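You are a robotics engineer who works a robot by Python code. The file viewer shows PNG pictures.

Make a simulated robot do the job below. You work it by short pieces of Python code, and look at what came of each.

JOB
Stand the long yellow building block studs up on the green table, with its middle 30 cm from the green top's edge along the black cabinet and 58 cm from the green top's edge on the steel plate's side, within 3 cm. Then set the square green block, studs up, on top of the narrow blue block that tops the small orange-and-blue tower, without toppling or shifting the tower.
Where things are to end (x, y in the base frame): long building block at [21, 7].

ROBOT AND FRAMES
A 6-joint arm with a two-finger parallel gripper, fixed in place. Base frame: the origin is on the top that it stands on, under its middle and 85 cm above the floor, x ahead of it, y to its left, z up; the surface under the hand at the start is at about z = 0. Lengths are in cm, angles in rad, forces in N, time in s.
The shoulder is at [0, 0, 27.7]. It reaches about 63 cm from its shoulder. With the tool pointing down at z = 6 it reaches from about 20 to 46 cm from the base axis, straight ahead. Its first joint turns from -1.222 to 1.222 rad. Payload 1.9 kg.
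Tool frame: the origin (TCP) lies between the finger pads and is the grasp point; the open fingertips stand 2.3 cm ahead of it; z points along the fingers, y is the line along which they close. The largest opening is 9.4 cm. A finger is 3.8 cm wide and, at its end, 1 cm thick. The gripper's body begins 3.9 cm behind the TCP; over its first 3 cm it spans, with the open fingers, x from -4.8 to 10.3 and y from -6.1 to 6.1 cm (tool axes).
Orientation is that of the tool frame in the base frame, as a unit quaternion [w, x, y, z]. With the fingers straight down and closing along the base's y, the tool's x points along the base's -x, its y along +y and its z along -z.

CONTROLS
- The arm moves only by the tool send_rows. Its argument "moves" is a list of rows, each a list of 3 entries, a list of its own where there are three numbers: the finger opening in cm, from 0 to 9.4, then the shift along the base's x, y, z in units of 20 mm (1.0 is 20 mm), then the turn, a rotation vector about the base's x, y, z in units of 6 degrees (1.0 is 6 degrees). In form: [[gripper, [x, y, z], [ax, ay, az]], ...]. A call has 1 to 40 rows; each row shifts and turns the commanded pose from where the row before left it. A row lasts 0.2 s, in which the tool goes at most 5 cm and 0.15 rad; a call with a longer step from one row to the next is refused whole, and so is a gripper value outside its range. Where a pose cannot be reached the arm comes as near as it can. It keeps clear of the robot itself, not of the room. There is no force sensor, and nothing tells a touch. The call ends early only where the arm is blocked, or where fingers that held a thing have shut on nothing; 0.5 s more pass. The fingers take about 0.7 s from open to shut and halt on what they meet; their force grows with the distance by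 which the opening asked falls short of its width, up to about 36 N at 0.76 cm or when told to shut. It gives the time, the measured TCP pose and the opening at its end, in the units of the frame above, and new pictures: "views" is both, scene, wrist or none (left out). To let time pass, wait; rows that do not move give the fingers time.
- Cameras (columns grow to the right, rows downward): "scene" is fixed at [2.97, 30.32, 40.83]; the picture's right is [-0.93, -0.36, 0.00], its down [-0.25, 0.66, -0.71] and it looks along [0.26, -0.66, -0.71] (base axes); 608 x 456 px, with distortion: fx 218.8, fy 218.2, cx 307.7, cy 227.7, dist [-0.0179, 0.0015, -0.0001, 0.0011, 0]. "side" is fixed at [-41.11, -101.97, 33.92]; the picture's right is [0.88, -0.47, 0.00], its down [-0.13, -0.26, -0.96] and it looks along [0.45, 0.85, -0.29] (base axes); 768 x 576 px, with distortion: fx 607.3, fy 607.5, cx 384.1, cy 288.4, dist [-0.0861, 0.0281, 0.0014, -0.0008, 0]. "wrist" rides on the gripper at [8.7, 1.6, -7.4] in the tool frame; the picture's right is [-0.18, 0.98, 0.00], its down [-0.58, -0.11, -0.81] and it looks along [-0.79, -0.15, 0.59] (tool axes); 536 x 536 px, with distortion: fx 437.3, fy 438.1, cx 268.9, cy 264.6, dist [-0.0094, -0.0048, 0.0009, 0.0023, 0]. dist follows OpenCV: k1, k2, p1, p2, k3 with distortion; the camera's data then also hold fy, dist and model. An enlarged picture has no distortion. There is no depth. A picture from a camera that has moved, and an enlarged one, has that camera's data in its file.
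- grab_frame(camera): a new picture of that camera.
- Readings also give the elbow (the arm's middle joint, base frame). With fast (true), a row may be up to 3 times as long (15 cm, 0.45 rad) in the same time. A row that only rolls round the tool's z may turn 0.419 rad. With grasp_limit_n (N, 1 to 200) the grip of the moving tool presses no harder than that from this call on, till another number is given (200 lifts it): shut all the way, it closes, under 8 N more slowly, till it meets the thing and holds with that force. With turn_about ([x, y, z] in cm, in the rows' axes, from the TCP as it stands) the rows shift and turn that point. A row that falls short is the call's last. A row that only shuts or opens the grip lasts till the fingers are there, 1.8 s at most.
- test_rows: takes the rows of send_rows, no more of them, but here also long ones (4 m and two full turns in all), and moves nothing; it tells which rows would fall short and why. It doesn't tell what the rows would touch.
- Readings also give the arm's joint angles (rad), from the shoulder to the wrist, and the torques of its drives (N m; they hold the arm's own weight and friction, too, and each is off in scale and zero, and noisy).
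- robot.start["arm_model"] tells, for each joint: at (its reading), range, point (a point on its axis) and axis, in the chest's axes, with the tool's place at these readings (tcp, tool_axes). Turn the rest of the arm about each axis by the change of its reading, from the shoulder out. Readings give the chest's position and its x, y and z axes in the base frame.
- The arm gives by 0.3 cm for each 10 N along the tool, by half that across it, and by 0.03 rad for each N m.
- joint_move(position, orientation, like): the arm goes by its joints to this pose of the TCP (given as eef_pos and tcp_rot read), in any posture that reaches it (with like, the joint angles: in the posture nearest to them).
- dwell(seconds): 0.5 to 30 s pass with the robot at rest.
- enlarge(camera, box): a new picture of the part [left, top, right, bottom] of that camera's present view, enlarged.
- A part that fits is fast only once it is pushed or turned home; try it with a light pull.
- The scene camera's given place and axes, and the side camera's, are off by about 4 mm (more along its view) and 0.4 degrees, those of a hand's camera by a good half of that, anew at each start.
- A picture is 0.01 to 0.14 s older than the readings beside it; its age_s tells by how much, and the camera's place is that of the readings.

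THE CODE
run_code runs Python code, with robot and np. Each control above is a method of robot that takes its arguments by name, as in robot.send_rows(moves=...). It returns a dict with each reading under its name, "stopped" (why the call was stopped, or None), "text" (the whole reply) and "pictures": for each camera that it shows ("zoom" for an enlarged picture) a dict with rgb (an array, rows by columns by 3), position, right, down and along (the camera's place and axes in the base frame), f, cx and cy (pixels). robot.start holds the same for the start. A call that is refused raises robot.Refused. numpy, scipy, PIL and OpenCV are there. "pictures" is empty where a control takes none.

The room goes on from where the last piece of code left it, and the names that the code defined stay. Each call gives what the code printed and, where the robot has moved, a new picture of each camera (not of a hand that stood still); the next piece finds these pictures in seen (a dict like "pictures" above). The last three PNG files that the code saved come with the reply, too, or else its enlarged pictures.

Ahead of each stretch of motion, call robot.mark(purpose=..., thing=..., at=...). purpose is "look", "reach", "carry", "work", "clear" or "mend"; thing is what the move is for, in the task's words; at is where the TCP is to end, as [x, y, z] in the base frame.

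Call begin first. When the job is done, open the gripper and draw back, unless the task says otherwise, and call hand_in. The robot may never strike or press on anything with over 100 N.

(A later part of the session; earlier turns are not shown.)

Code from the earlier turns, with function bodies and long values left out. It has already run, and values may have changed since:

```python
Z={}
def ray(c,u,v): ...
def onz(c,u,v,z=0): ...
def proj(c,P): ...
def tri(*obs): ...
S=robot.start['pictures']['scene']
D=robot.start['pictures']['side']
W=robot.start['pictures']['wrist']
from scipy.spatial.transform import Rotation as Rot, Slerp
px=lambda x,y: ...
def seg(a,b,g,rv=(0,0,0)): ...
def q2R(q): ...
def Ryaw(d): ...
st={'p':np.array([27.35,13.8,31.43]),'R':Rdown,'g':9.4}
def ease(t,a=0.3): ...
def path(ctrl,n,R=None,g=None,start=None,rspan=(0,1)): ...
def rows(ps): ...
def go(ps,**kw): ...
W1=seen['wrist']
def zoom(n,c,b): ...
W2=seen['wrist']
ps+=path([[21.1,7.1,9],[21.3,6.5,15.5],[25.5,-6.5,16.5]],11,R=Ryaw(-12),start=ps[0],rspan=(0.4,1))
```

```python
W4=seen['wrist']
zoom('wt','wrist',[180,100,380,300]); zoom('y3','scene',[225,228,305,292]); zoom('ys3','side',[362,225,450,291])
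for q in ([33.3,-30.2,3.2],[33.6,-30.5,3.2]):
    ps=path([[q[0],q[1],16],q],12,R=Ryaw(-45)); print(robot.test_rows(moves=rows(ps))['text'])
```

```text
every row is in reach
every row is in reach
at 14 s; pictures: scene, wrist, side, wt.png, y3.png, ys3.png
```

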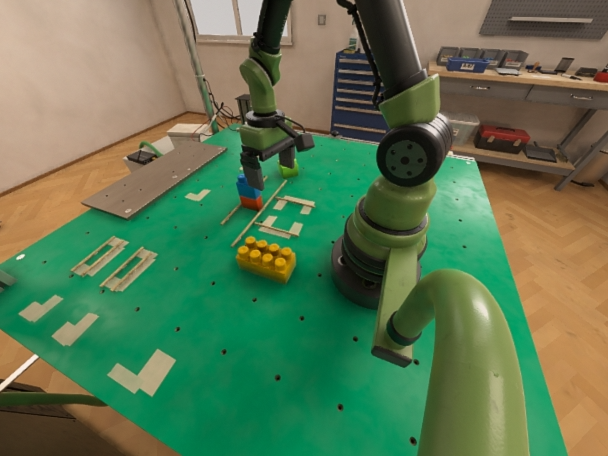

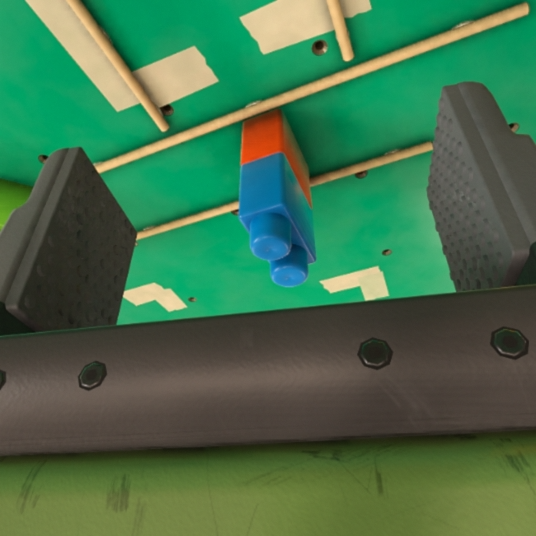

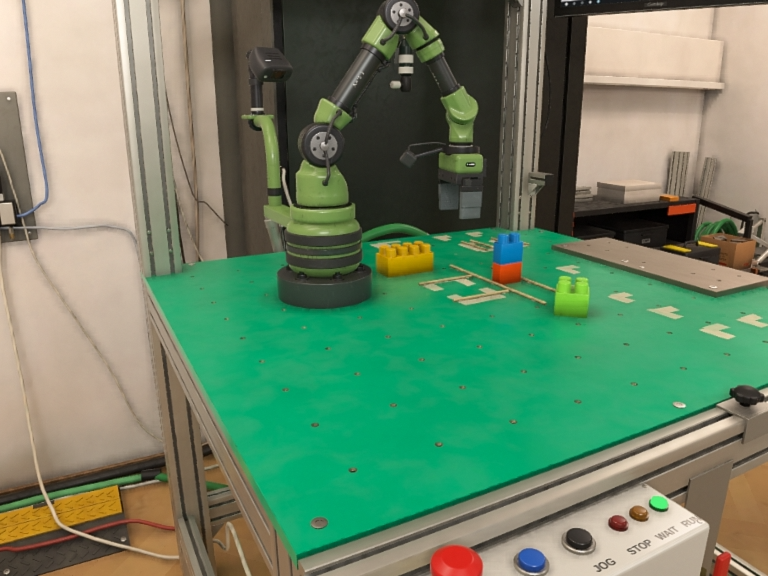

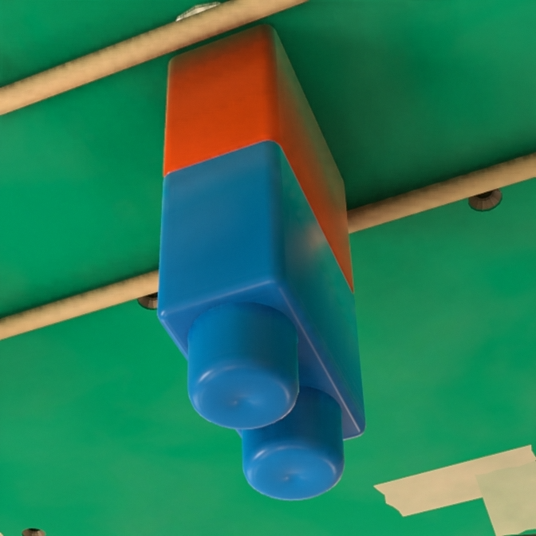

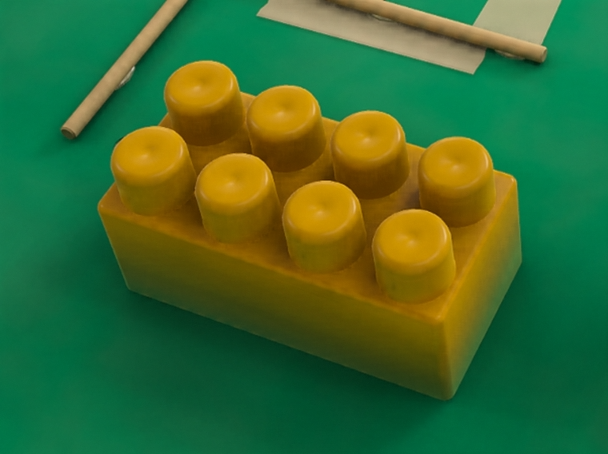

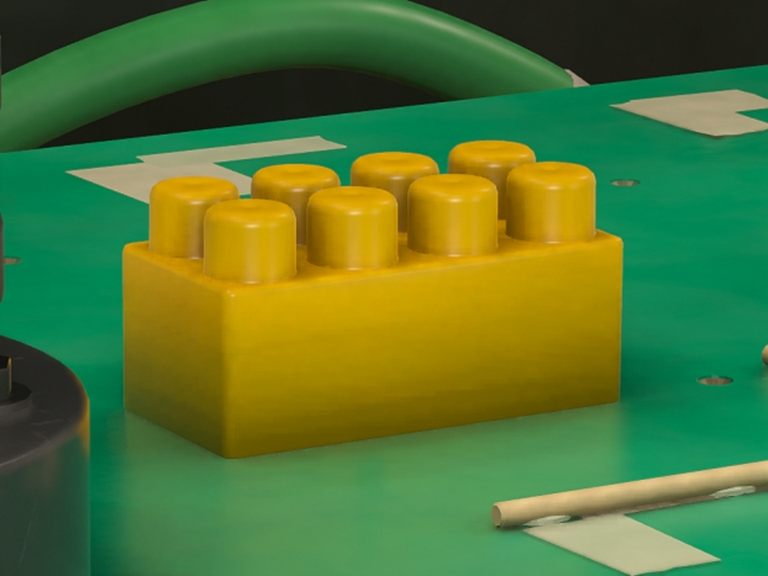

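```python
from scipy.optimize import least_squares
OB={}
def add(name,kind,c,u,v): OB.setdefault(name,[]).append((kind,c,u,v))
for i,(a,b) in enumerate([((200,83),(551,169)),((284,109),(452,182)),((368,135),(352,194)),((456,162),(250,207)),((148,152),(491,147)),((233,180),(394,159)),((322,209),(295,171)),((413,238),(194,184))]):
    add('yb%d'%i,'S',Z['y3'],*a); add('yb%d'%i,'D',Z['ys3'],*b)
for i,(a,b) in enumerate([((208,105),(519,175)),((260,135),(439,184)),((316,167),(357,192)),((378,200),(275,201)),((128,187),(472,160)),((183,221),(393,168)),((240,258),(313,177)),((302,296),(231,186))]):
    add('ya%d'%i,'S',Z['y'],*a); add('ya%d'%i,'D',Z['ys'],*b)
for i,(a,b,c) in enumerate([((218,118),(354,291),(207,73)),((140,210),(315,277),(304,55))]):
    add('yc%d'%i,'S',Z['y2'],*a); add('yc%d'%i,'D',Z['ys2'],*b); add('yc%d'%i,'W',W1,*c)
for i,(a,c) in enumerate([((405,228),(137,195)),((337,336),(318,172)),((338,187),(196,291)),((267,292),(330,279))]):
    add('yd%d'%i,'S',Z['y2'],*a); add('yd%d'%i,'W',W2,*c)
for i,(a,b) in enumerate([((226,111),(476,137)),((327,92),(473,182)),((261,160),(305,124)),((364,139),(301,169))]):
    add('g%d'%i,'S',Z['g3'],*a); add('g%d'%i,'D',Z['g2'],*b)
add('b0','S',Z['t3'],304,95); add('b0','D',Z['t2'],327,106); add('b0','W',Z['wt'],241,401)
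add('b1','S',Z['t3'],214,75); add('b1','D',Z['t2'],419,95); add('b1','W',Z['wt'],293,476); add('b1','W',Z['w'],20,433)
def findhole(c,P,rad=7):
    u,v=proj(c,P)[0]; h,w=c['rgb'].shape[:2]
    if not(rad+2<u<w-rad-2 and rad+2<v<h-rad-2) or (np.array(P)-c['position'])@c['along']<0: return None
    for it in range(2):
        iu,iv=int(round(u)),int(round(v)); pa=c['rgb'][iv-rad:iv+rad+1,iu-rad:iu+rad+1].astype(float)
        if pa.shape[:2]!=(2*rad+1,2*rad+1): return None
        gr=pa[...,1]-pa[...,0]; bd=np.r_[gr[0],gr[-1],gr[:,0],gr[:,-1]]; m=np.median(bd)
        if m<50: return None
        wt=np.clip(0.75*m-gr,0,None)
        if wt.sum()<20: return None
        yy,xx=np.mgrid[-rad:rad+1,-rad:rad+1]; u=iu+(wt*xx).sum()/wt.sum(); v=iv+(wt*yy).sum()/wt.sum()
    if bd.min()<0.7*m: return None
    return u,v
HO=[]
for kind,c,rad in [('S',S,7),('D',D,8),('W',W,11),('W',W1,17),('W',W4,12)]:
    for i in range(-1,7):
        for j in range(-5,4):
            h=findhole(c,[10.*i,10.*j-5,0],rad)
            if h:
                e=onz(c,*h)-[10*i,10*j-5,0]
                if np.linalg.norm(e)<2.5: HO.append((kind,c,h,i,j))
print(len(HO))
for kind,c,h,i,j in HO:
    if kind=='W': print(i,j,onz(c,*h))
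print(tri(*[(c,u,v) for k,c,u,v in OB['b0']]),tri(*[(c,u,v) for k,c,u,v in OB['b1']]))
print('yellow',np.mean([tri(*[(c,u,v) for k,c,u,v in OB['yb%d'%i]])[0] for i in range(8)],0))
def corr(c,x):
    M=np.stack([c['right'],c['down'],c['along']],1); M2=M@Rot.from_rotvec(x[3:]).as_matrix()
    return dict(c,position=c['position']+M@x[:3],right=M2[:,0],down=M2[:,1],along=M2[:,2])
names=list(OB); KI={'S':0,'D':1,'W':2}
def rres(kind,c,u,v,P,x,s):
    o,r=ray(corr(c,x[6*KI[kind]:6*KI[kind]+6]),u,v); d=P-o; return (d-r*(d@r))/(s if kind!='W' else 0.09)
def res(x):
    out=[x[0:3]/.4,x[3:6]/.007,x[6:9]/.4,x[9:12]/.007,x[12:15]/.22,x[15:18]/.004]
    g=x[18:23]
    for kind,c,h,i,j in HO:
        a,b=10*i*(1+g[4]),(10*j-5)*(1+g[4]); P=np.array([g[0]+a-g[2]*b,g[1]+b+g[2]*a,g[3]]); out.append(rres(kind,c,*h,P,x,.07))
    for n,nm in enumerate(names):
        for kind,c,u,v in OB[nm]: out.append(rres(kind,c,u,v,x[24+3*n:27+3*n],x,.05))
        if nm[0] in 'yg': out.append([(x[26+3*n]-x[23])/.03])
    return np.concatenate(out)
x0=np.r_[np.zeros(23),5.7,np.concatenate([tri(*[(c,u,v) for k,c,u,v in OB[nm]])[0] for nm in names])]
sol=least_squares(res,x0,loss='soft_l1',max_nfev=12,x_scale='jac'); X=sol.x
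print(X[:18].reshape(3,6),X[18:24],np.sqrt(np.mean(sol.fun**2)))
PT={nm:X[24+3*n:27+3*n] for n,nm in enumerate(names)}
for nm in names:
    if nm[0] in 'gb' or nm[:2]=='yb': print(nm,PT[nm])
```

```text
50
4 1 [39.761  4.714  0.   ]
4 2 [39.74  14.674  0.   ]
4 3 [39.72  24.621  0.   ]
5 1 [49.723  4.711  0.   ]
6 0 [59.737 -5.261  0.   ]
6 1 [59.71   4.693  0.   ]
3 3 [29.759 24.845  0.   ]
5 0 [49.943 -5.027  0.   ]
(array([33.99, -9.86, 10.01]), [0.4, 0.24, 0.17]) (array([36.73, -9.81, 10.  ]), [0.48, 0.2, 0.12, 0.21])
yellow [21.41   6.909  5.736]
[[ 0.011  0.104  0.351 -0.005  0.002 -0.   ]
 [-0.    -0.047 -0.448  0.    -0.     0.002]
 [ 0.334  0.079  0.192 -0.002  0.     0.001]] [ 0.044  0.014 -0.     0.002  0.002  5.708] 1.388249860869983
yb0 [25.548  5.632  5.716]
yb1 [22.7    5.603  5.709]
yb2 [19.912  5.599  5.71 ]
yb3 [17.1    5.574  5.708]
yb4 [25.537  8.48   5.715]
yb5 [22.73   8.472  5.711]
yb6 [19.901  8.45   5.708]
yb7 [17.087  8.422  5.705]
g0 [ 35.363 -29.996   5.761]
g1 [ 33.32  -31.954   5.749]
g2 [ 33.391 -27.989   5.755]
g3 [ 31.375 -29.994   5.74 ]
b0 [33.983 -9.826  9.909]
b1 [36.857 -9.74   9.892]
at 14 s; pictures: none, as the robot has not moved
```

```python
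robot.mark(purpose='reach',thing='square green block',at=[33.3,-30,3.4])
r=go(path([[32.5,-29,17],[33.2,-29.9,9.5]],12,R=Ryaw(-45),rspan=(0,0.9)))
zoom('wg','wrist',[100,60,420,340]); zoom('g4','side',[530,245,620,325])
```

```text
cmd [ 33.2 -29.9   9.5] | stopped None | t 16.7 [33.1, -30.0, 9.53] [0.001, 0.38, 0.925, -0.003] 9.41 [0.731, 1.278, 0.0, 0.744, -0.374, 1.319, -0.319] [0.0, -8.74, 0.46, -2.94, -0.01, 0.14, -0.1]
at 17 s; pictures: scene, wrist, side, wg.png, g4.png
```

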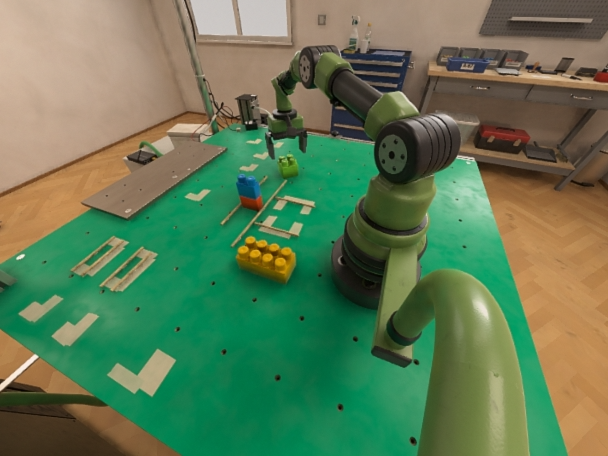

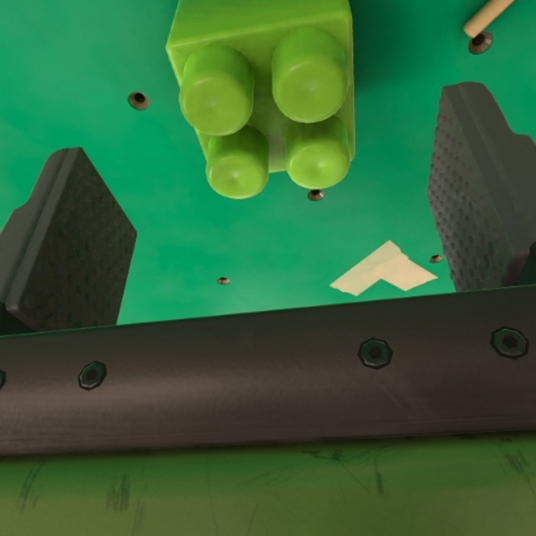

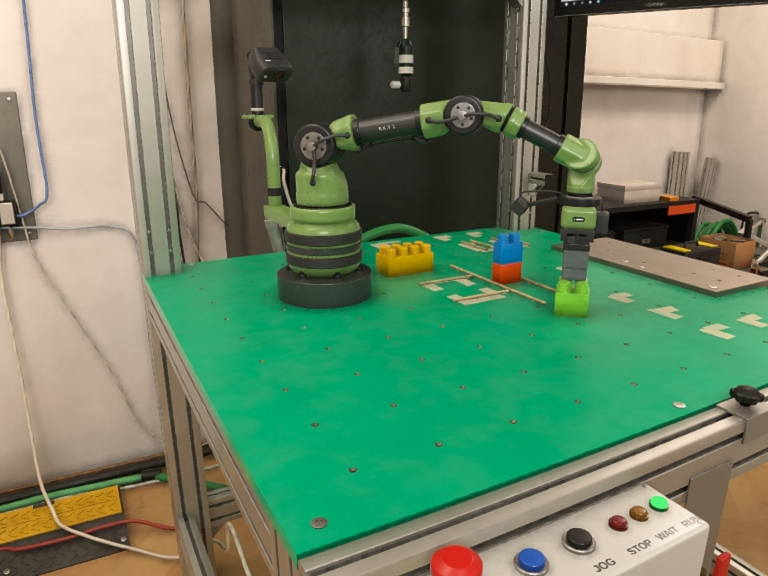

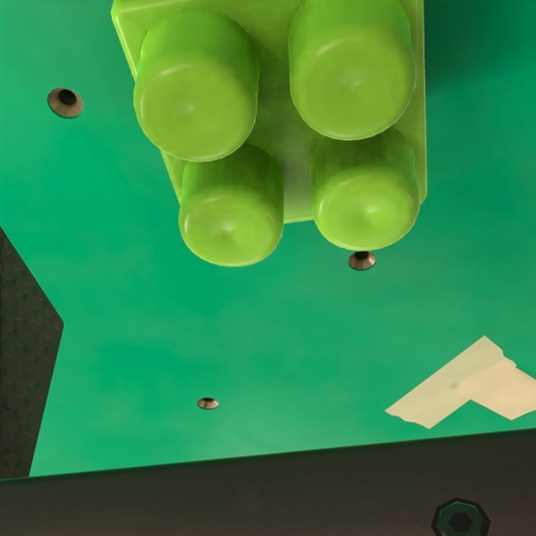

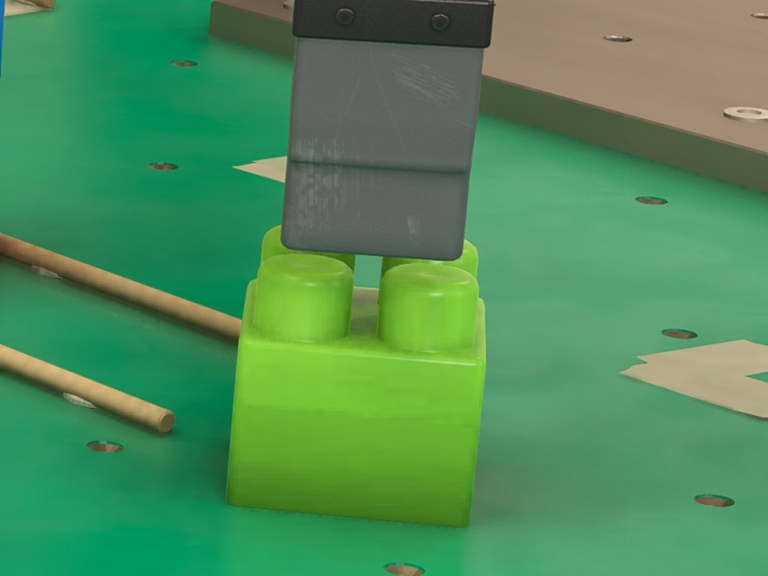

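```python
cW=lambda c:corr(c,X[12:18]); cS=lambda c:corr(c,X[0:6]); cD=lambda c:corr(c,X[6:12])
gs=np.array([onz(cW(Z['wg']),*p,5.71) for p in [(369,211),(229,228),(353,84),(191,108)]]); print(gs,gs.mean(0))
d1=gs[0]+gs[1]-gs[2]-gs[3]; d2=gs[0]+gs[2]-gs[1]-gs[3]
print(np.degrees(np.arctan2(d1[1],d1[0])),np.degrees(np.arctan2(d2[1],d2[0]))-90,np.linalg.norm(d1)/2,np.linalg.norm(d2)/2)
gc=(gs.mean(0)[:2]+[33.36,-29.98])/2
assert np.linalg.norm(gc-[33.36,-29.98])<0.3
robot.mark(purpose='reach',thing='square green block',at=[float(gc[0]),float(gc[1]),3.3])
r=go(path([[gc[0],gc[1],3.3]],6))
```

```text
[[ 35.515 -29.623   5.71 ]
 [ 33.474 -31.588   5.71 ]
 [ 33.51  -27.662   5.71 ]
 [ 31.505 -29.609   5.71 ]] [ 33.501 -29.621   5.71 ]
-44.74719205822 -45.957796279833616 2.798319789750766 2.8140879162328556
cmd [ 33.431 -29.8     3.3  ] | stopped None | t 18.4 [33.38, -29.83, 3.27] [0.001, 0.38, 0.925, -0.003] 9.41 [0.728, 1.475, 0.0, 0.607, -0.347, 1.244, -0.29] [0.69, -9.6, 0.55, -2.3, 0.09, 0.02, -0.11]
at 18 s; pictures: scene, wrist, side
```

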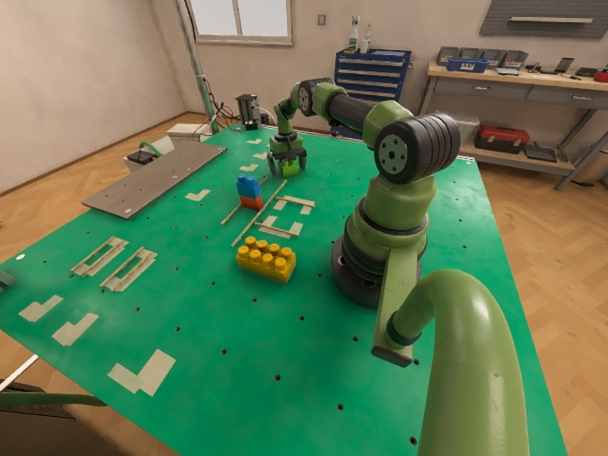

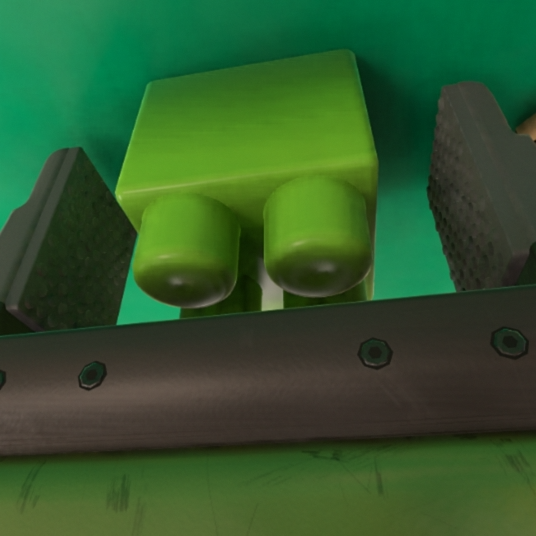

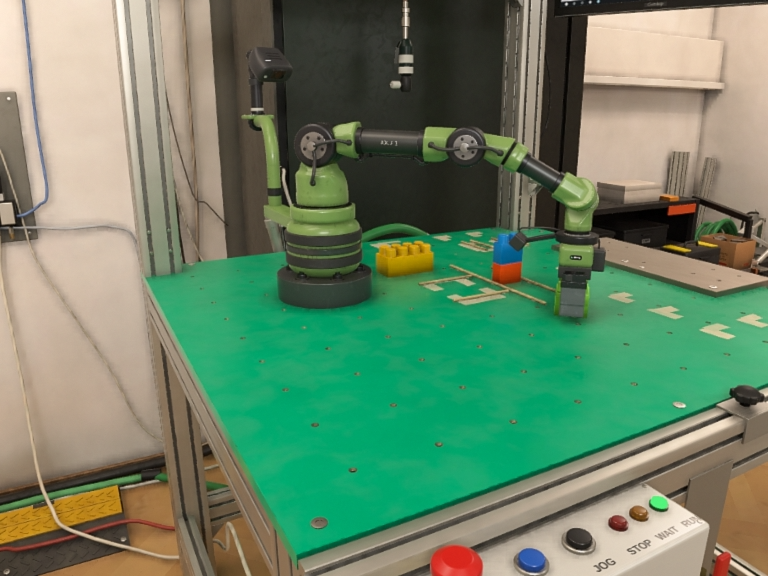

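```python
W5=seen['wrist']
r=go([dict(st,g=0.0)],grasp_limit_n=15)
zoom('wg2','wrist',[100,30,400,330]); zoom('g5','side',[530,245,620,325]); zoom('g6','scene',[260,142,320,188])
```

```text
cmd [ 33.431 -29.8     3.3  ] | stopped None | t 20.8 [33.37, -29.84, 3.31] [0.0, 0.383, 0.924, -0.001] 5.52 [0.728, 1.473, 0.0, 0.609, -0.347, 1.243, -0.284] [0.45, -9.3, 0.43, -2.45, 0.01, 0.09, -0.09]
at 21 s; pictures: scene, wrist, side, wg2.png, g5.png, g6.png
```

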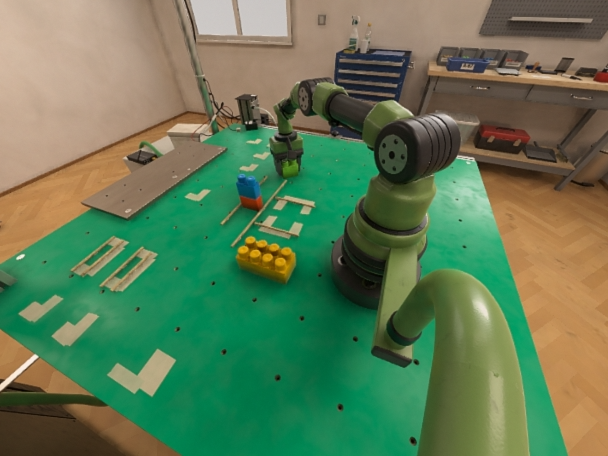

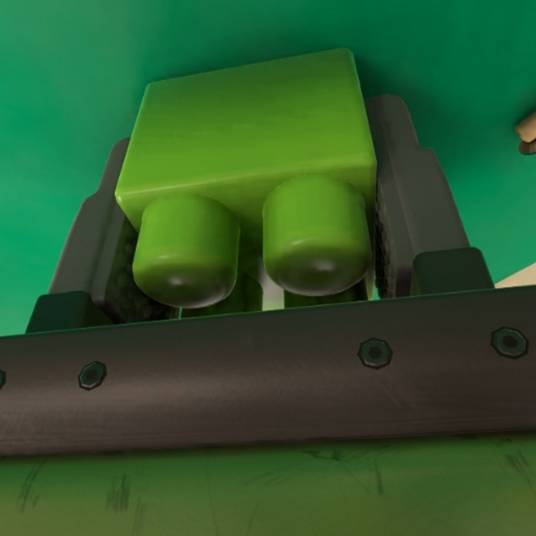

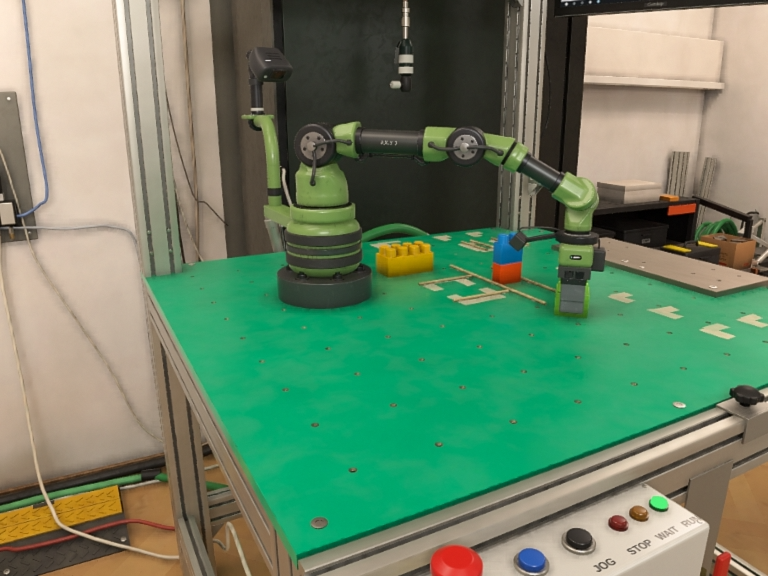

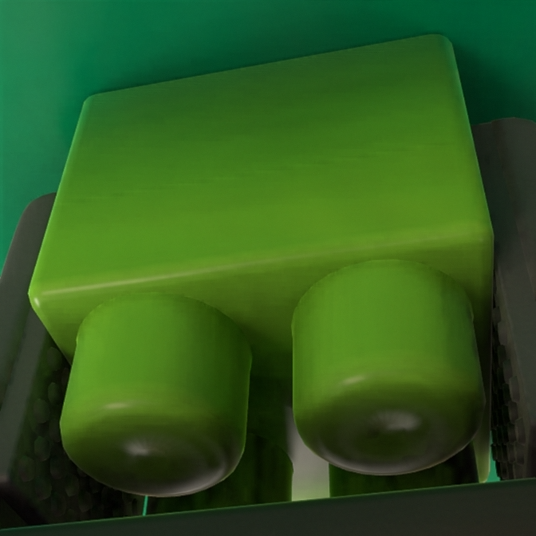

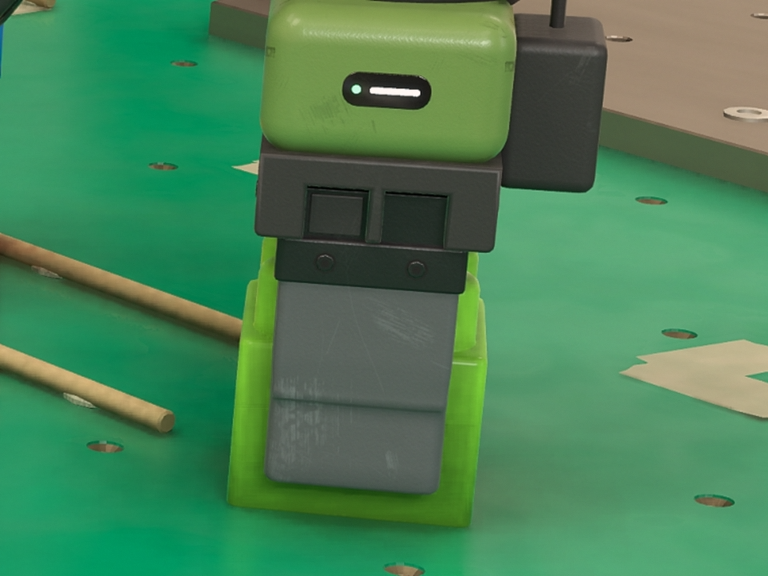

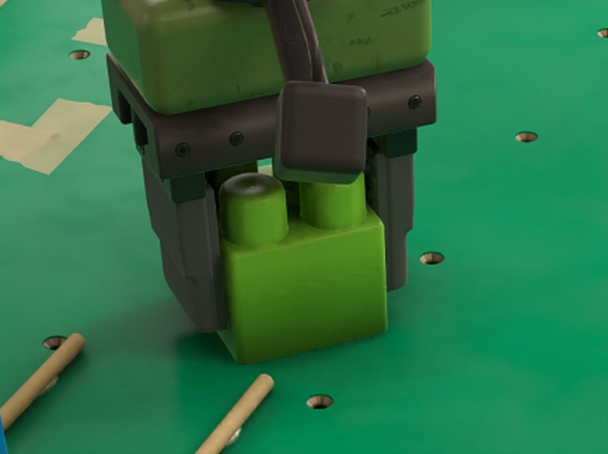

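```python
W6=seen['wrist']
ax=np.cross([0,0,-1],[-0.68,-0.73,0]); ax/=np.linalg.norm(ax)
Rt=Rot.from_rotvec(ax*np.radians(29))*Ryaw(-25)
robot.mark(purpose='look',thing='square green block',at=[33.6,-21.5,18.5])
r=go(path([[33.4,-29.8,14],[33.6,-21.5,18.5]],12,R=Rt,rspan=(0.2,1)))
if r:
    u,v=proj(cD(D),st['p']+Rt.apply([0,0,2]))[0]; zoom('u','side',[int(u-40),int(v-30),int(u+40),int(v+30)])
```

```text
cmd [ 33.6 -21.5  18.5] | stopped None | t 23.7 [33.65, -21.4, 18.45] [-0.126, 0.208, 0.946, -0.216] 5.52 [0.379, 0.986, 0.0, 1.047, -0.956, 1.593, -0.25] [0.12, -8.21, 0.51, -2.55, -0.44, 0.22, -0.16]
at 24 s; pictures: scene, wrist, side, u.png
```

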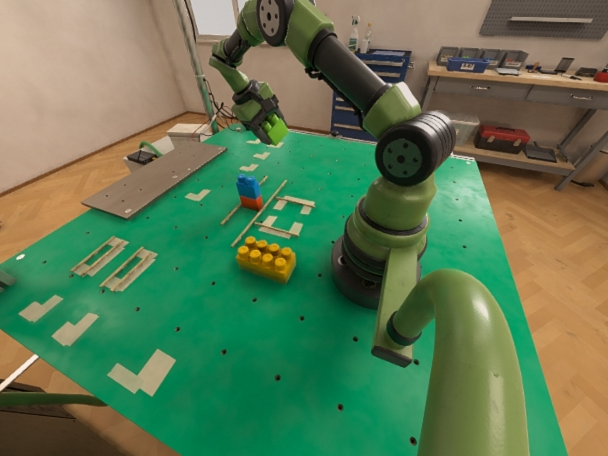

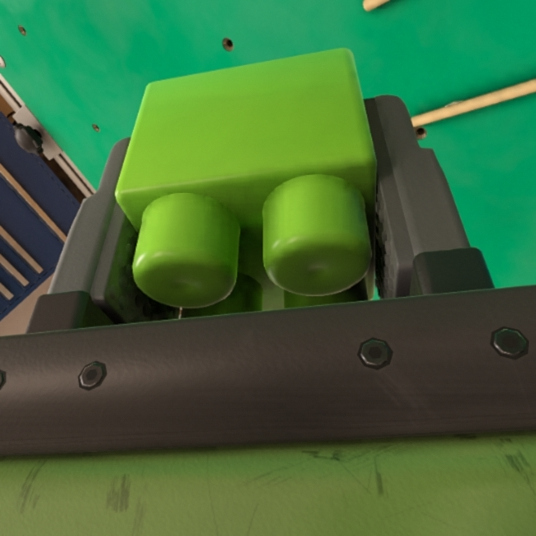

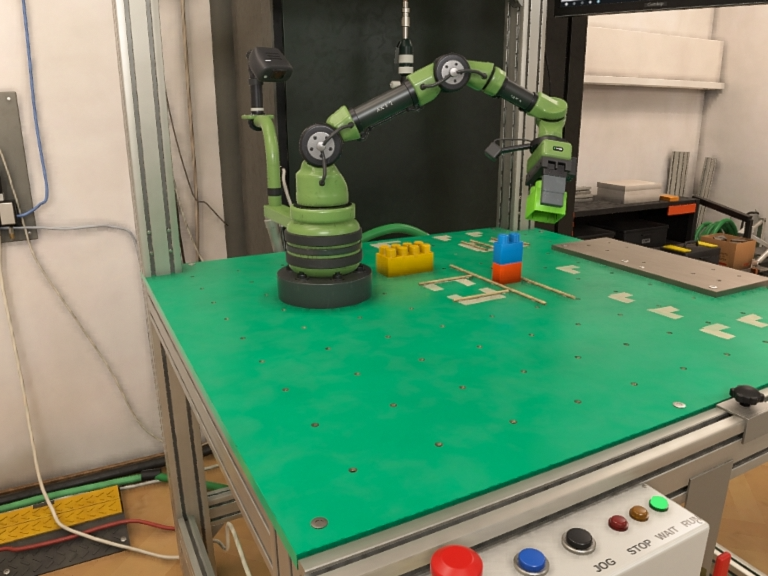

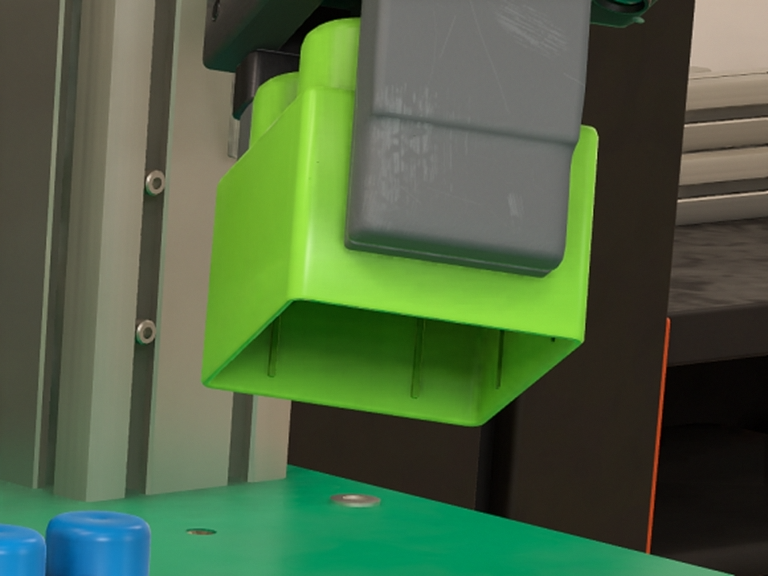

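```python
zoom('t4','side',[468,205,552,289]); zoom('t5','scene',[215,150,285,215])
robot.mark(purpose='carry',thing='square green block',at=[35.45,-9.75,11.5])
ps=path([[35.45,-9.75,19],[35.45,-9.75,13.9]],11,R=Ryaw(0),rspan=(0,0.85))
r=go(ps)
zoom('h1d','side',[468,205,552,289]); zoom('h1s','scene',[215,150,285,215]); zoom('h1w','wrist',[130,0,390,200])
```

```text
cmd [35.45 -9.75 13.9 ] | stopped None | t 26.2 [35.52, -9.58, 13.89] [-0.002, -0.001, 1.0, 0.001] 5.52 [0.267, 0.834, 0.0, 1.524, -0.243, 0.918, -0.511] [0.22, -7.14, 0.49, -2.48, -0.01, 0.1, -0.11]
at 26 s; pictures: scene, wrist, side, h1d.png, h1s.png, h1w.png
```

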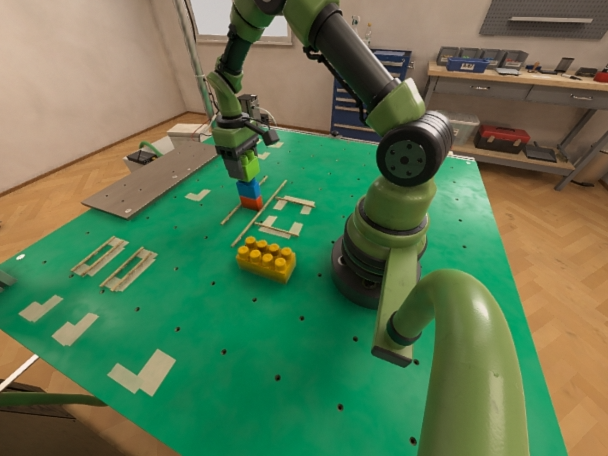

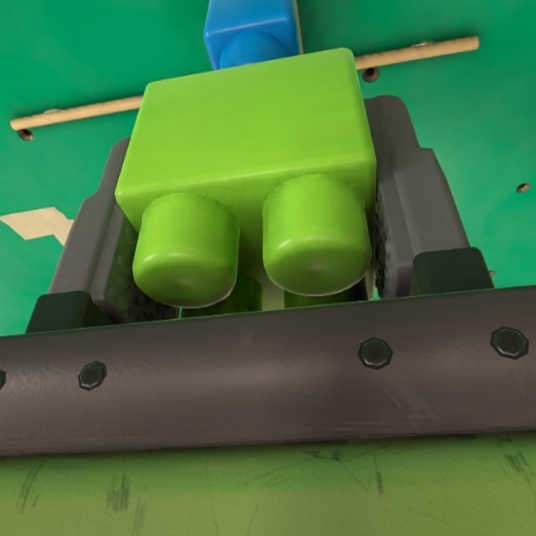

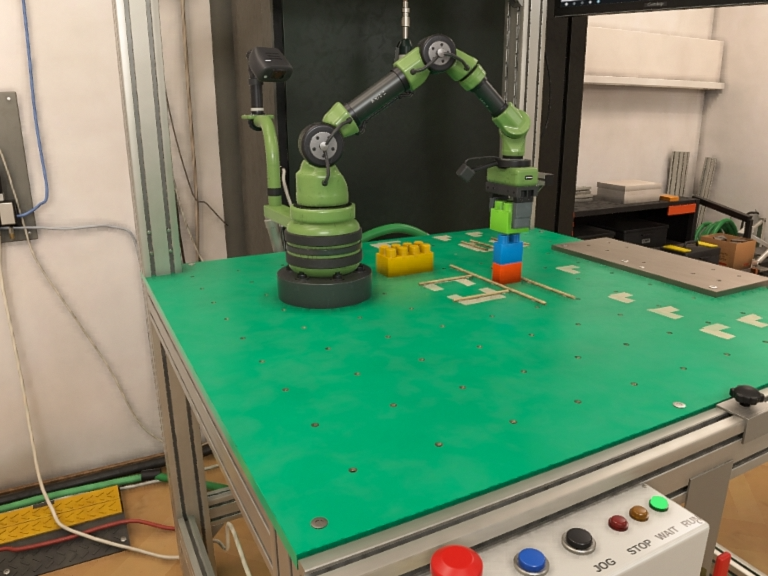

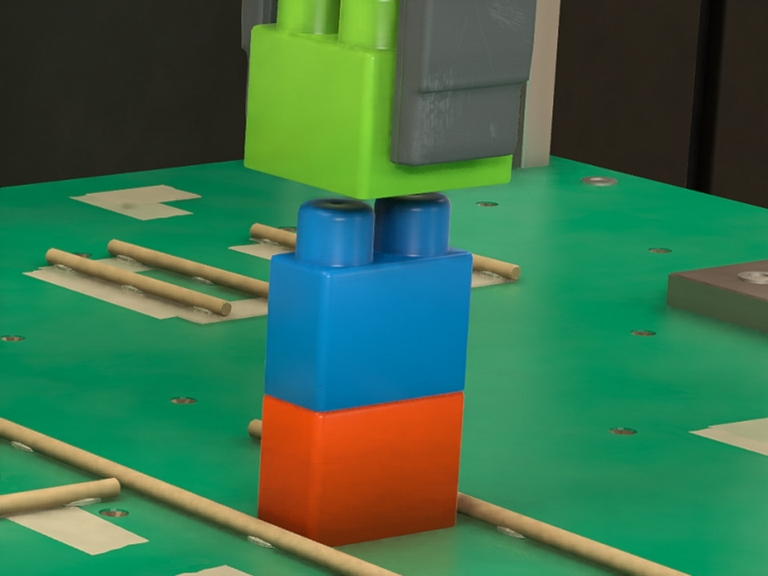

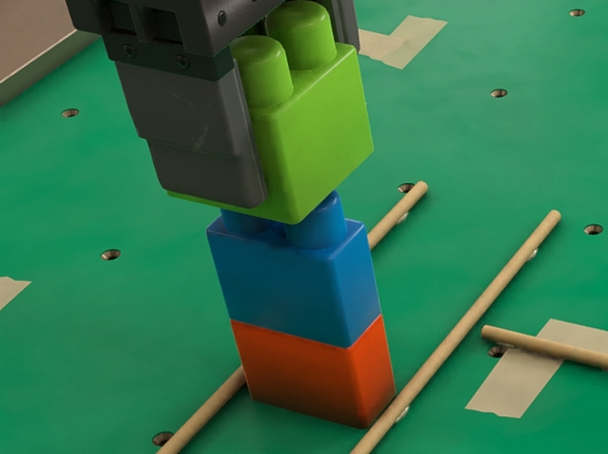

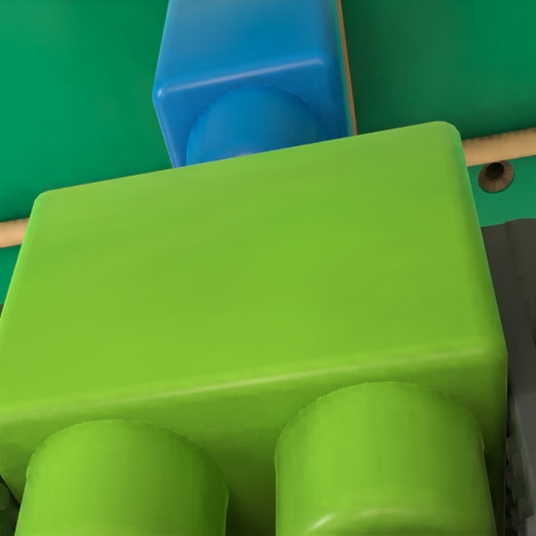

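```python
from scipy.ndimage import map_coordinates, gaussian_filter1d
def edgepts(c,a,b,n=10,w=5):
    a=np.array(a,float);b=np.array(b,float);d=(b-a)/np.linalg.norm(b-a);nn=np.array([-d[1],d[0]]);im=c['rgb'].astype(float);out=[]
    s=np.arange(-w,w+.01,.1)
    for t in np.linspace(0,1,n):
        p=a+(b-a)*t; pr=0
        for k in (-1,0,1):
            q=p+k*d+s[:,None]*nn; pr=pr+np.stack([map_coordinates(im[...,ch],[q[:,1],q[:,0]],order=1) for ch in range(3)],1)
        g=np.linalg.norm(gaussian_filter1d(pr,8,axis=0,order=1),axis=1); out.append(p+s[g.argmax()]*nn)
    return np.array(out)
def boxres(cx,cy,yaw,z0,Lx,Ly,E,rc=0.22):
    Rz=Rot.from_euler('z',yaw,degrees=True).as_matrix(); out=[]
    for kind,sg,rays in E:
        for o,r in rays:
            o=Rz.T@(o-[cx,cy,z0]); r=Rz.T@r
            if kind=='v':
                c=np.array([sg[0]*(Lx/2-rc),sg[1]*(Ly/2-rc)]); n=np.array([-r[1],r[0]]);n/=np.linalg.norm(n)
                if n@c<0:n=-n
                out.append(n@(o[:2]-c)-rc)
            else:
                c=np.array([sg[0]*Lx/2,sg[1]*Ly/2,0]); d=np.array([abs(sg[1]),abs(sg[0]),0.]); n=np.cross(d,r);n/=np.linalg.norm(n); out.append(n@(o-c))
    return np.array(out)
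def mk(L): return [(k,sg,[ray(c,*p) for p in edgepts(c,a,b)]) for c,k,sg,a,b in L]
d_,s_=cD(Z['h1d']),cS(Z['h1s'])
EB=mk([(d_,'v',(-1,1),(271,262),(265,388)),(d_,'v',(1,-1),(472,285),(465,385)),(d_,'b',(-1,0),(270,396),(312,409)),(d_,'b',(0,-1),(330,410),(455,393)),
       (s_,'v',(1,1),(209,240),(229,313)),(s_,'v',(-1,-1),(371,255),(380,308)),(s_,'b',(0,1),(238,320),(340,345)),(s_,'b',(-1,0),(356,341),(377,318))])
EG=mk([(d_,'v',(-1,1),(250,65),(245,155)),(d_,'v',(1,-1),(512,160),(511,178)),(d_,'b',(-1,0),(252,168),(345,195)),(d_,'b',(0,-1),(450,190),(503,183)),(d_,'b',(0,-1),(385,197),(440,191)),
       (s_,'v',(-1,-1),(358,62),(372,143)),(s_,'b',(0,1),(175,197),(285,222)),(s_,'b',(-1,0),(305,218),(368,157))])
w_=cW(Z['h1w'])
EBw=mk([(w_,'v',(-1,-1),(167,8),(155,82))]); EGw=mk([(w_,'b',(-1,0),(55,189),(420,124)),(w_,'v',(-1,-1),(31,213),(4,305)),(w_,'v',(-1,1),(467,170),(500,320))])
fb=least_squares(lambda x:boxres(*x[:5],x[4]-2.82,EB),[35.4,-9.8,0,4.1,5.6],loss='soft_l1',f_scale=.02); print('blue',fb.x,fb.fun.reshape(-1,10).mean(1))
fg=least_squares(lambda x:boxres(*x[:5],x[4],EG),[35.4,-9.8,0,10.6,5.6],loss='soft_l1',f_scale=.02); print('green',fg.x,fg.fun.reshape(-1,10).mean(1))
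print('offset',fg.x-fb.x)
print(boxres(*fb.x,fb.x[4]-2.82,EBw).mean(),boxres(*fg.x,fg.x[4],EGw).reshape(-1,10).mean(1))
for a,b in [((298,220),(297,248)),((374,222),(373,252)),((450,210),(448,245))]:
    ds=[]
    for p in edgepts(d_,a,b,w=3):
        o,r_=ray(d_,*p); n=np.array([r_[1],-r_[0]]);n/=np.linalg.norm(n); ds.append(n@(o[:2]-fb.x[:2]))
    print('stud edge',np.median(ds),n)
```

```text
blue [35.414 -9.8    0.638  4.187  5.514] [ 0.005 -0.006  0.008 -0.007  0.004  0.007 -0.005 -0.025]
green [35.412 -9.78  -0.009 10.665  5.505] [ 0.016 -0.004 -0.006 -0.016 -0.013  0.    -0.008 -0.026]
offset [-0.002  0.019 -0.647  6.478 -0.009]
-0.39447328327220965 [ 0.06  -0.342  0.393]
stud edge -2.1882527754321144 [ 0.781 -0.624]
stud edge 0.02336975540960394 [ 0.77  -0.638]
stud edge 2.123338301202879 [ 0.758 -0.652]
at 26 s; pictures: none, as the robot has not moved
```

```python
W7=seen['wrist']
r=go(path([[35.45,-9.75,12.6]],6,R=Ryaw(0.3)))
zoom('h2d','side',[468,205,552,289]); zoom('h2s','scene',[215,150,285,215]); zoom('h2w','wrist',[130,0,390,200])
```

```text
cmd [35.45 -9.75 12.6 ] | stopped None | t 27.7 [35.45, -9.81, 12.61] [-0.001, -0.001, 1.0, 0.0] 5.52 [0.269, 0.869, 0.0, 1.525, -0.23, 0.874, -0.499] [0.49, -7.2, 0.47, -1.98, 0.06, 0.03, -0.12]
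at 28 s; pictures: scene, wrist, side, h2d.png, h2s.png, h2w.png
```

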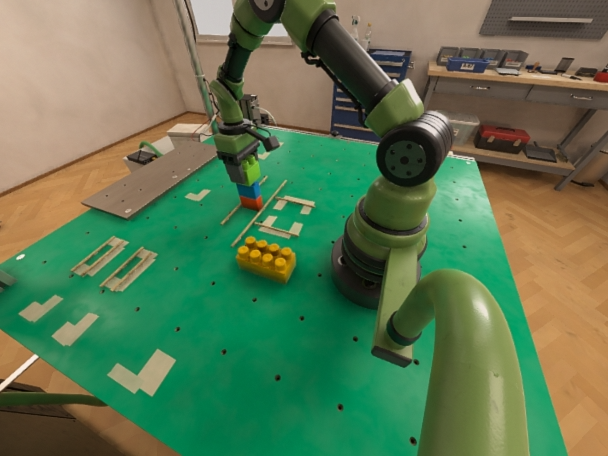

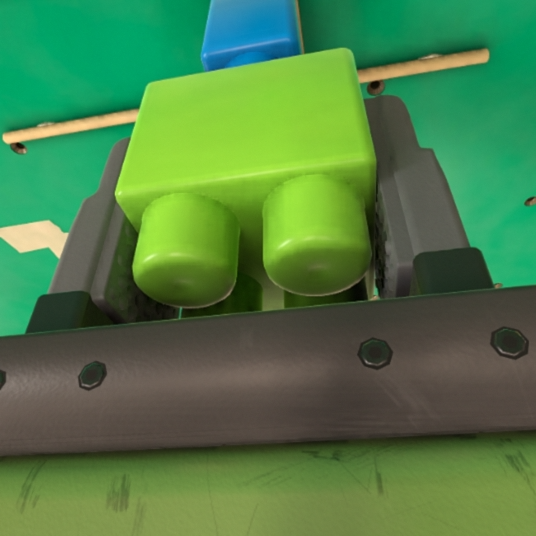

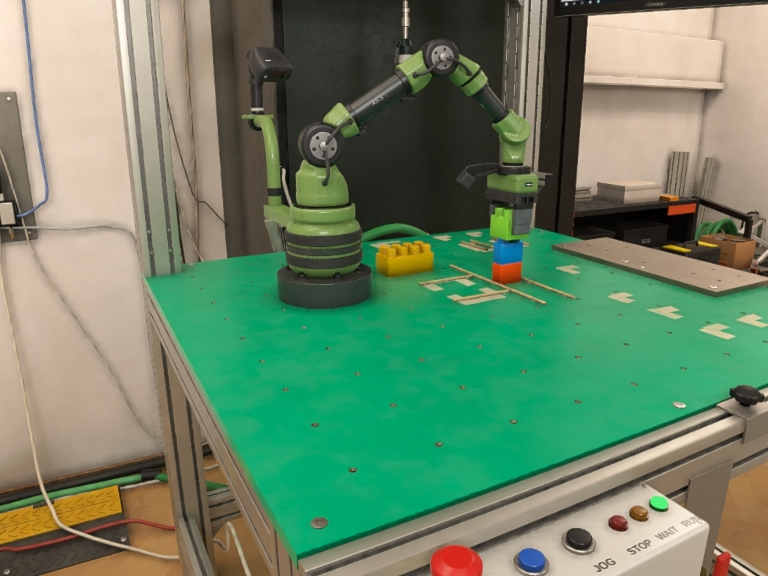

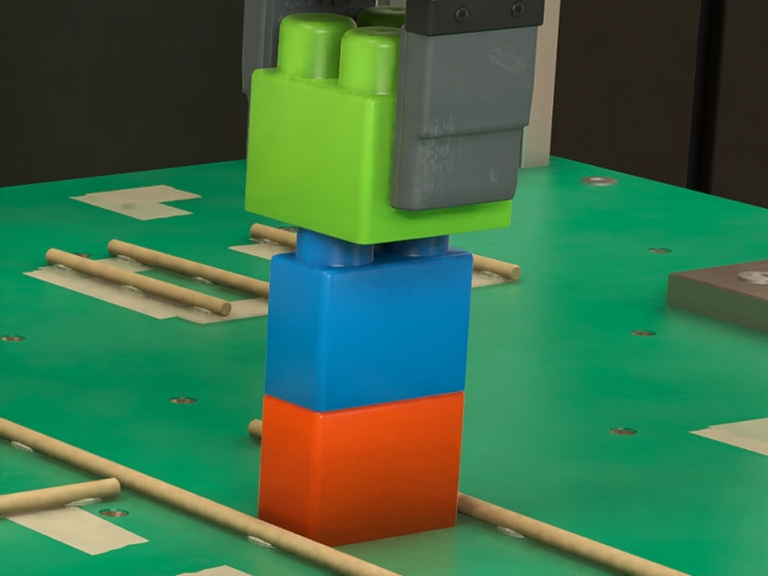

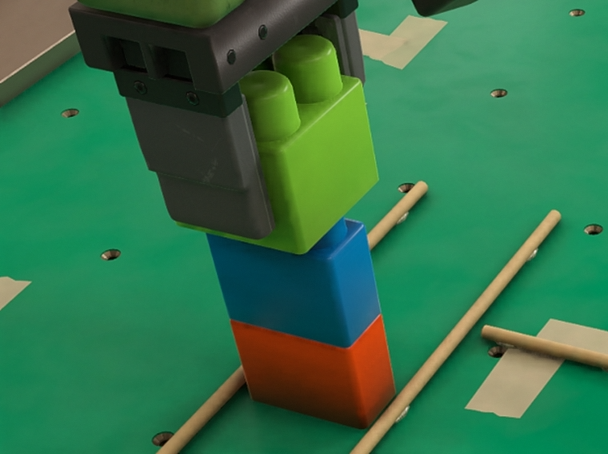

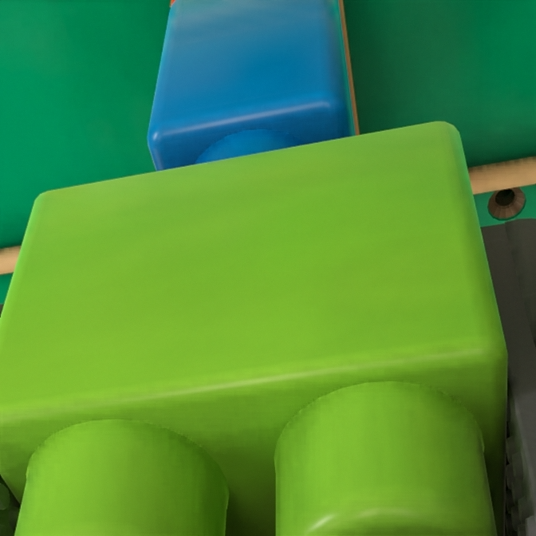

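```python
def autofit(d_,s_,x0,L=5.51):
    x=np.array(x0,float)
    for it in range(2):
        Rz=Rot.from_euler('z',x[2],degrees=True); h=L/2; k=h-.065
        pp=lambda c,a:proj(c,Rz.apply(a)+[x[0],x[1],x[3]])[0]
        spec=[(d_,'v',(-1,1),(-k,k,.3),(-k,k,2.8)),(d_,'v',(1,-1),(k,-k,.12),(k,-k,.6)),(d_,'b',(-1,0),(-h,2.3,0),(-h,-2.3,0)),(d_,'b',(0,-1),(-2.3,-h,0),(2.3,-h,0)),
              (s_,'v',(-1,-1),(-k,-k,.3),(-k,-k,2.8)),(s_,'b',(0,1),(2.3,h,0),(-2.3,h,0)),(s_,'b',(-1,0),(-h,2.3,0),(-h,-2.3,0))]
        E=mk([(c,kk,sg,pp(c,a),pp(c,b)) for c,kk,sg,a,b in spec])
        f=least_squares(lambda x:boxres(*x,L,L,E),x,loss='soft_l1',f_scale=.02); x=f.x
    return x,f.fun.reshape(-1,10).mean(1)
print(autofit(cD(Z['h1d']),cS(Z['h1s']),fg.x[:4]))
print(autofit(cD(Z['h2d']),cS(Z['h2s']),fg.x[:4]-[0,0,0,1.3]))
print('blue top corners',tri((cD(Z['t2']),249,167),(cS(Z['t3']),331,178)),tri((cD(Z['t2']),316,188),(cS(Z['t3']),375,128)))
print([ (z,proj(cD(Z['h2d']),[[32.72,-8.55,z],[38.1,-11.05,z]])) for z in (8.1,8.2,8.3)])
```

```text
(array([35.412, -9.777, -0.029, 10.673]), array([ 0.009, -0.005,  0.001, -0.022,  0.001, -0.006, -0.022]))
(array([35.459, -9.83 , -0.248,  9.379]), array([ 0.   , -0.008, -0.005, -0.014,  0.005,  0.001, -0.013]))
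blue top corners (array([32.7 , -8.62,  8.3 ]), [0.01, 0.01]) (array([ 32.77, -11.13,   8.3 ]), [0.05, 0.05])
[(8.1, array([[270.381, 262.036],
       [471.816, 259.438]])), (8.2, array([[270.554, 258.669],
       [472.037, 256.078]])), (8.3, array([[270.727, 255.301],
       [472.258, 252.717]]))]
at 28 s; pictures: none, as the robot has not moved
```

```python
r=go(path([[35.41,-9.73,11.48]],6,R=Ryaw(0.6)))
zoom('h3d','side',[468,205,552,289]); zoom('h3s','scene',[215,150,285,215]); zoom('h3w','wrist',[130,0,390,200])
print(autofit(cD(Z['h3d']),cS(Z['h3s']),[35.42,-9.8,0,8.33]))
```

```text
cmd [35.41 -9.73 11.48] | stopped None | t 29.2 [35.4, -9.73, 11.6] [0.001, -0.005, 1.0, 0.001] 5.52 [0.271, 0.892, 0.0, 1.534, -0.215, 0.831, -0.499] [0.18, -6.59, 0.45, -1.07, -0.07, 0.02, -0.1]
(array([35.421, -9.872,  0.172,  8.334]), array([ 0.003, -0.01 ,  0.004, -0.013, -0.002, -0.021, -0.014]))
at 29 s; pictures: scene, wrist, side, h3d.png, h3s.png, h3w.png
```

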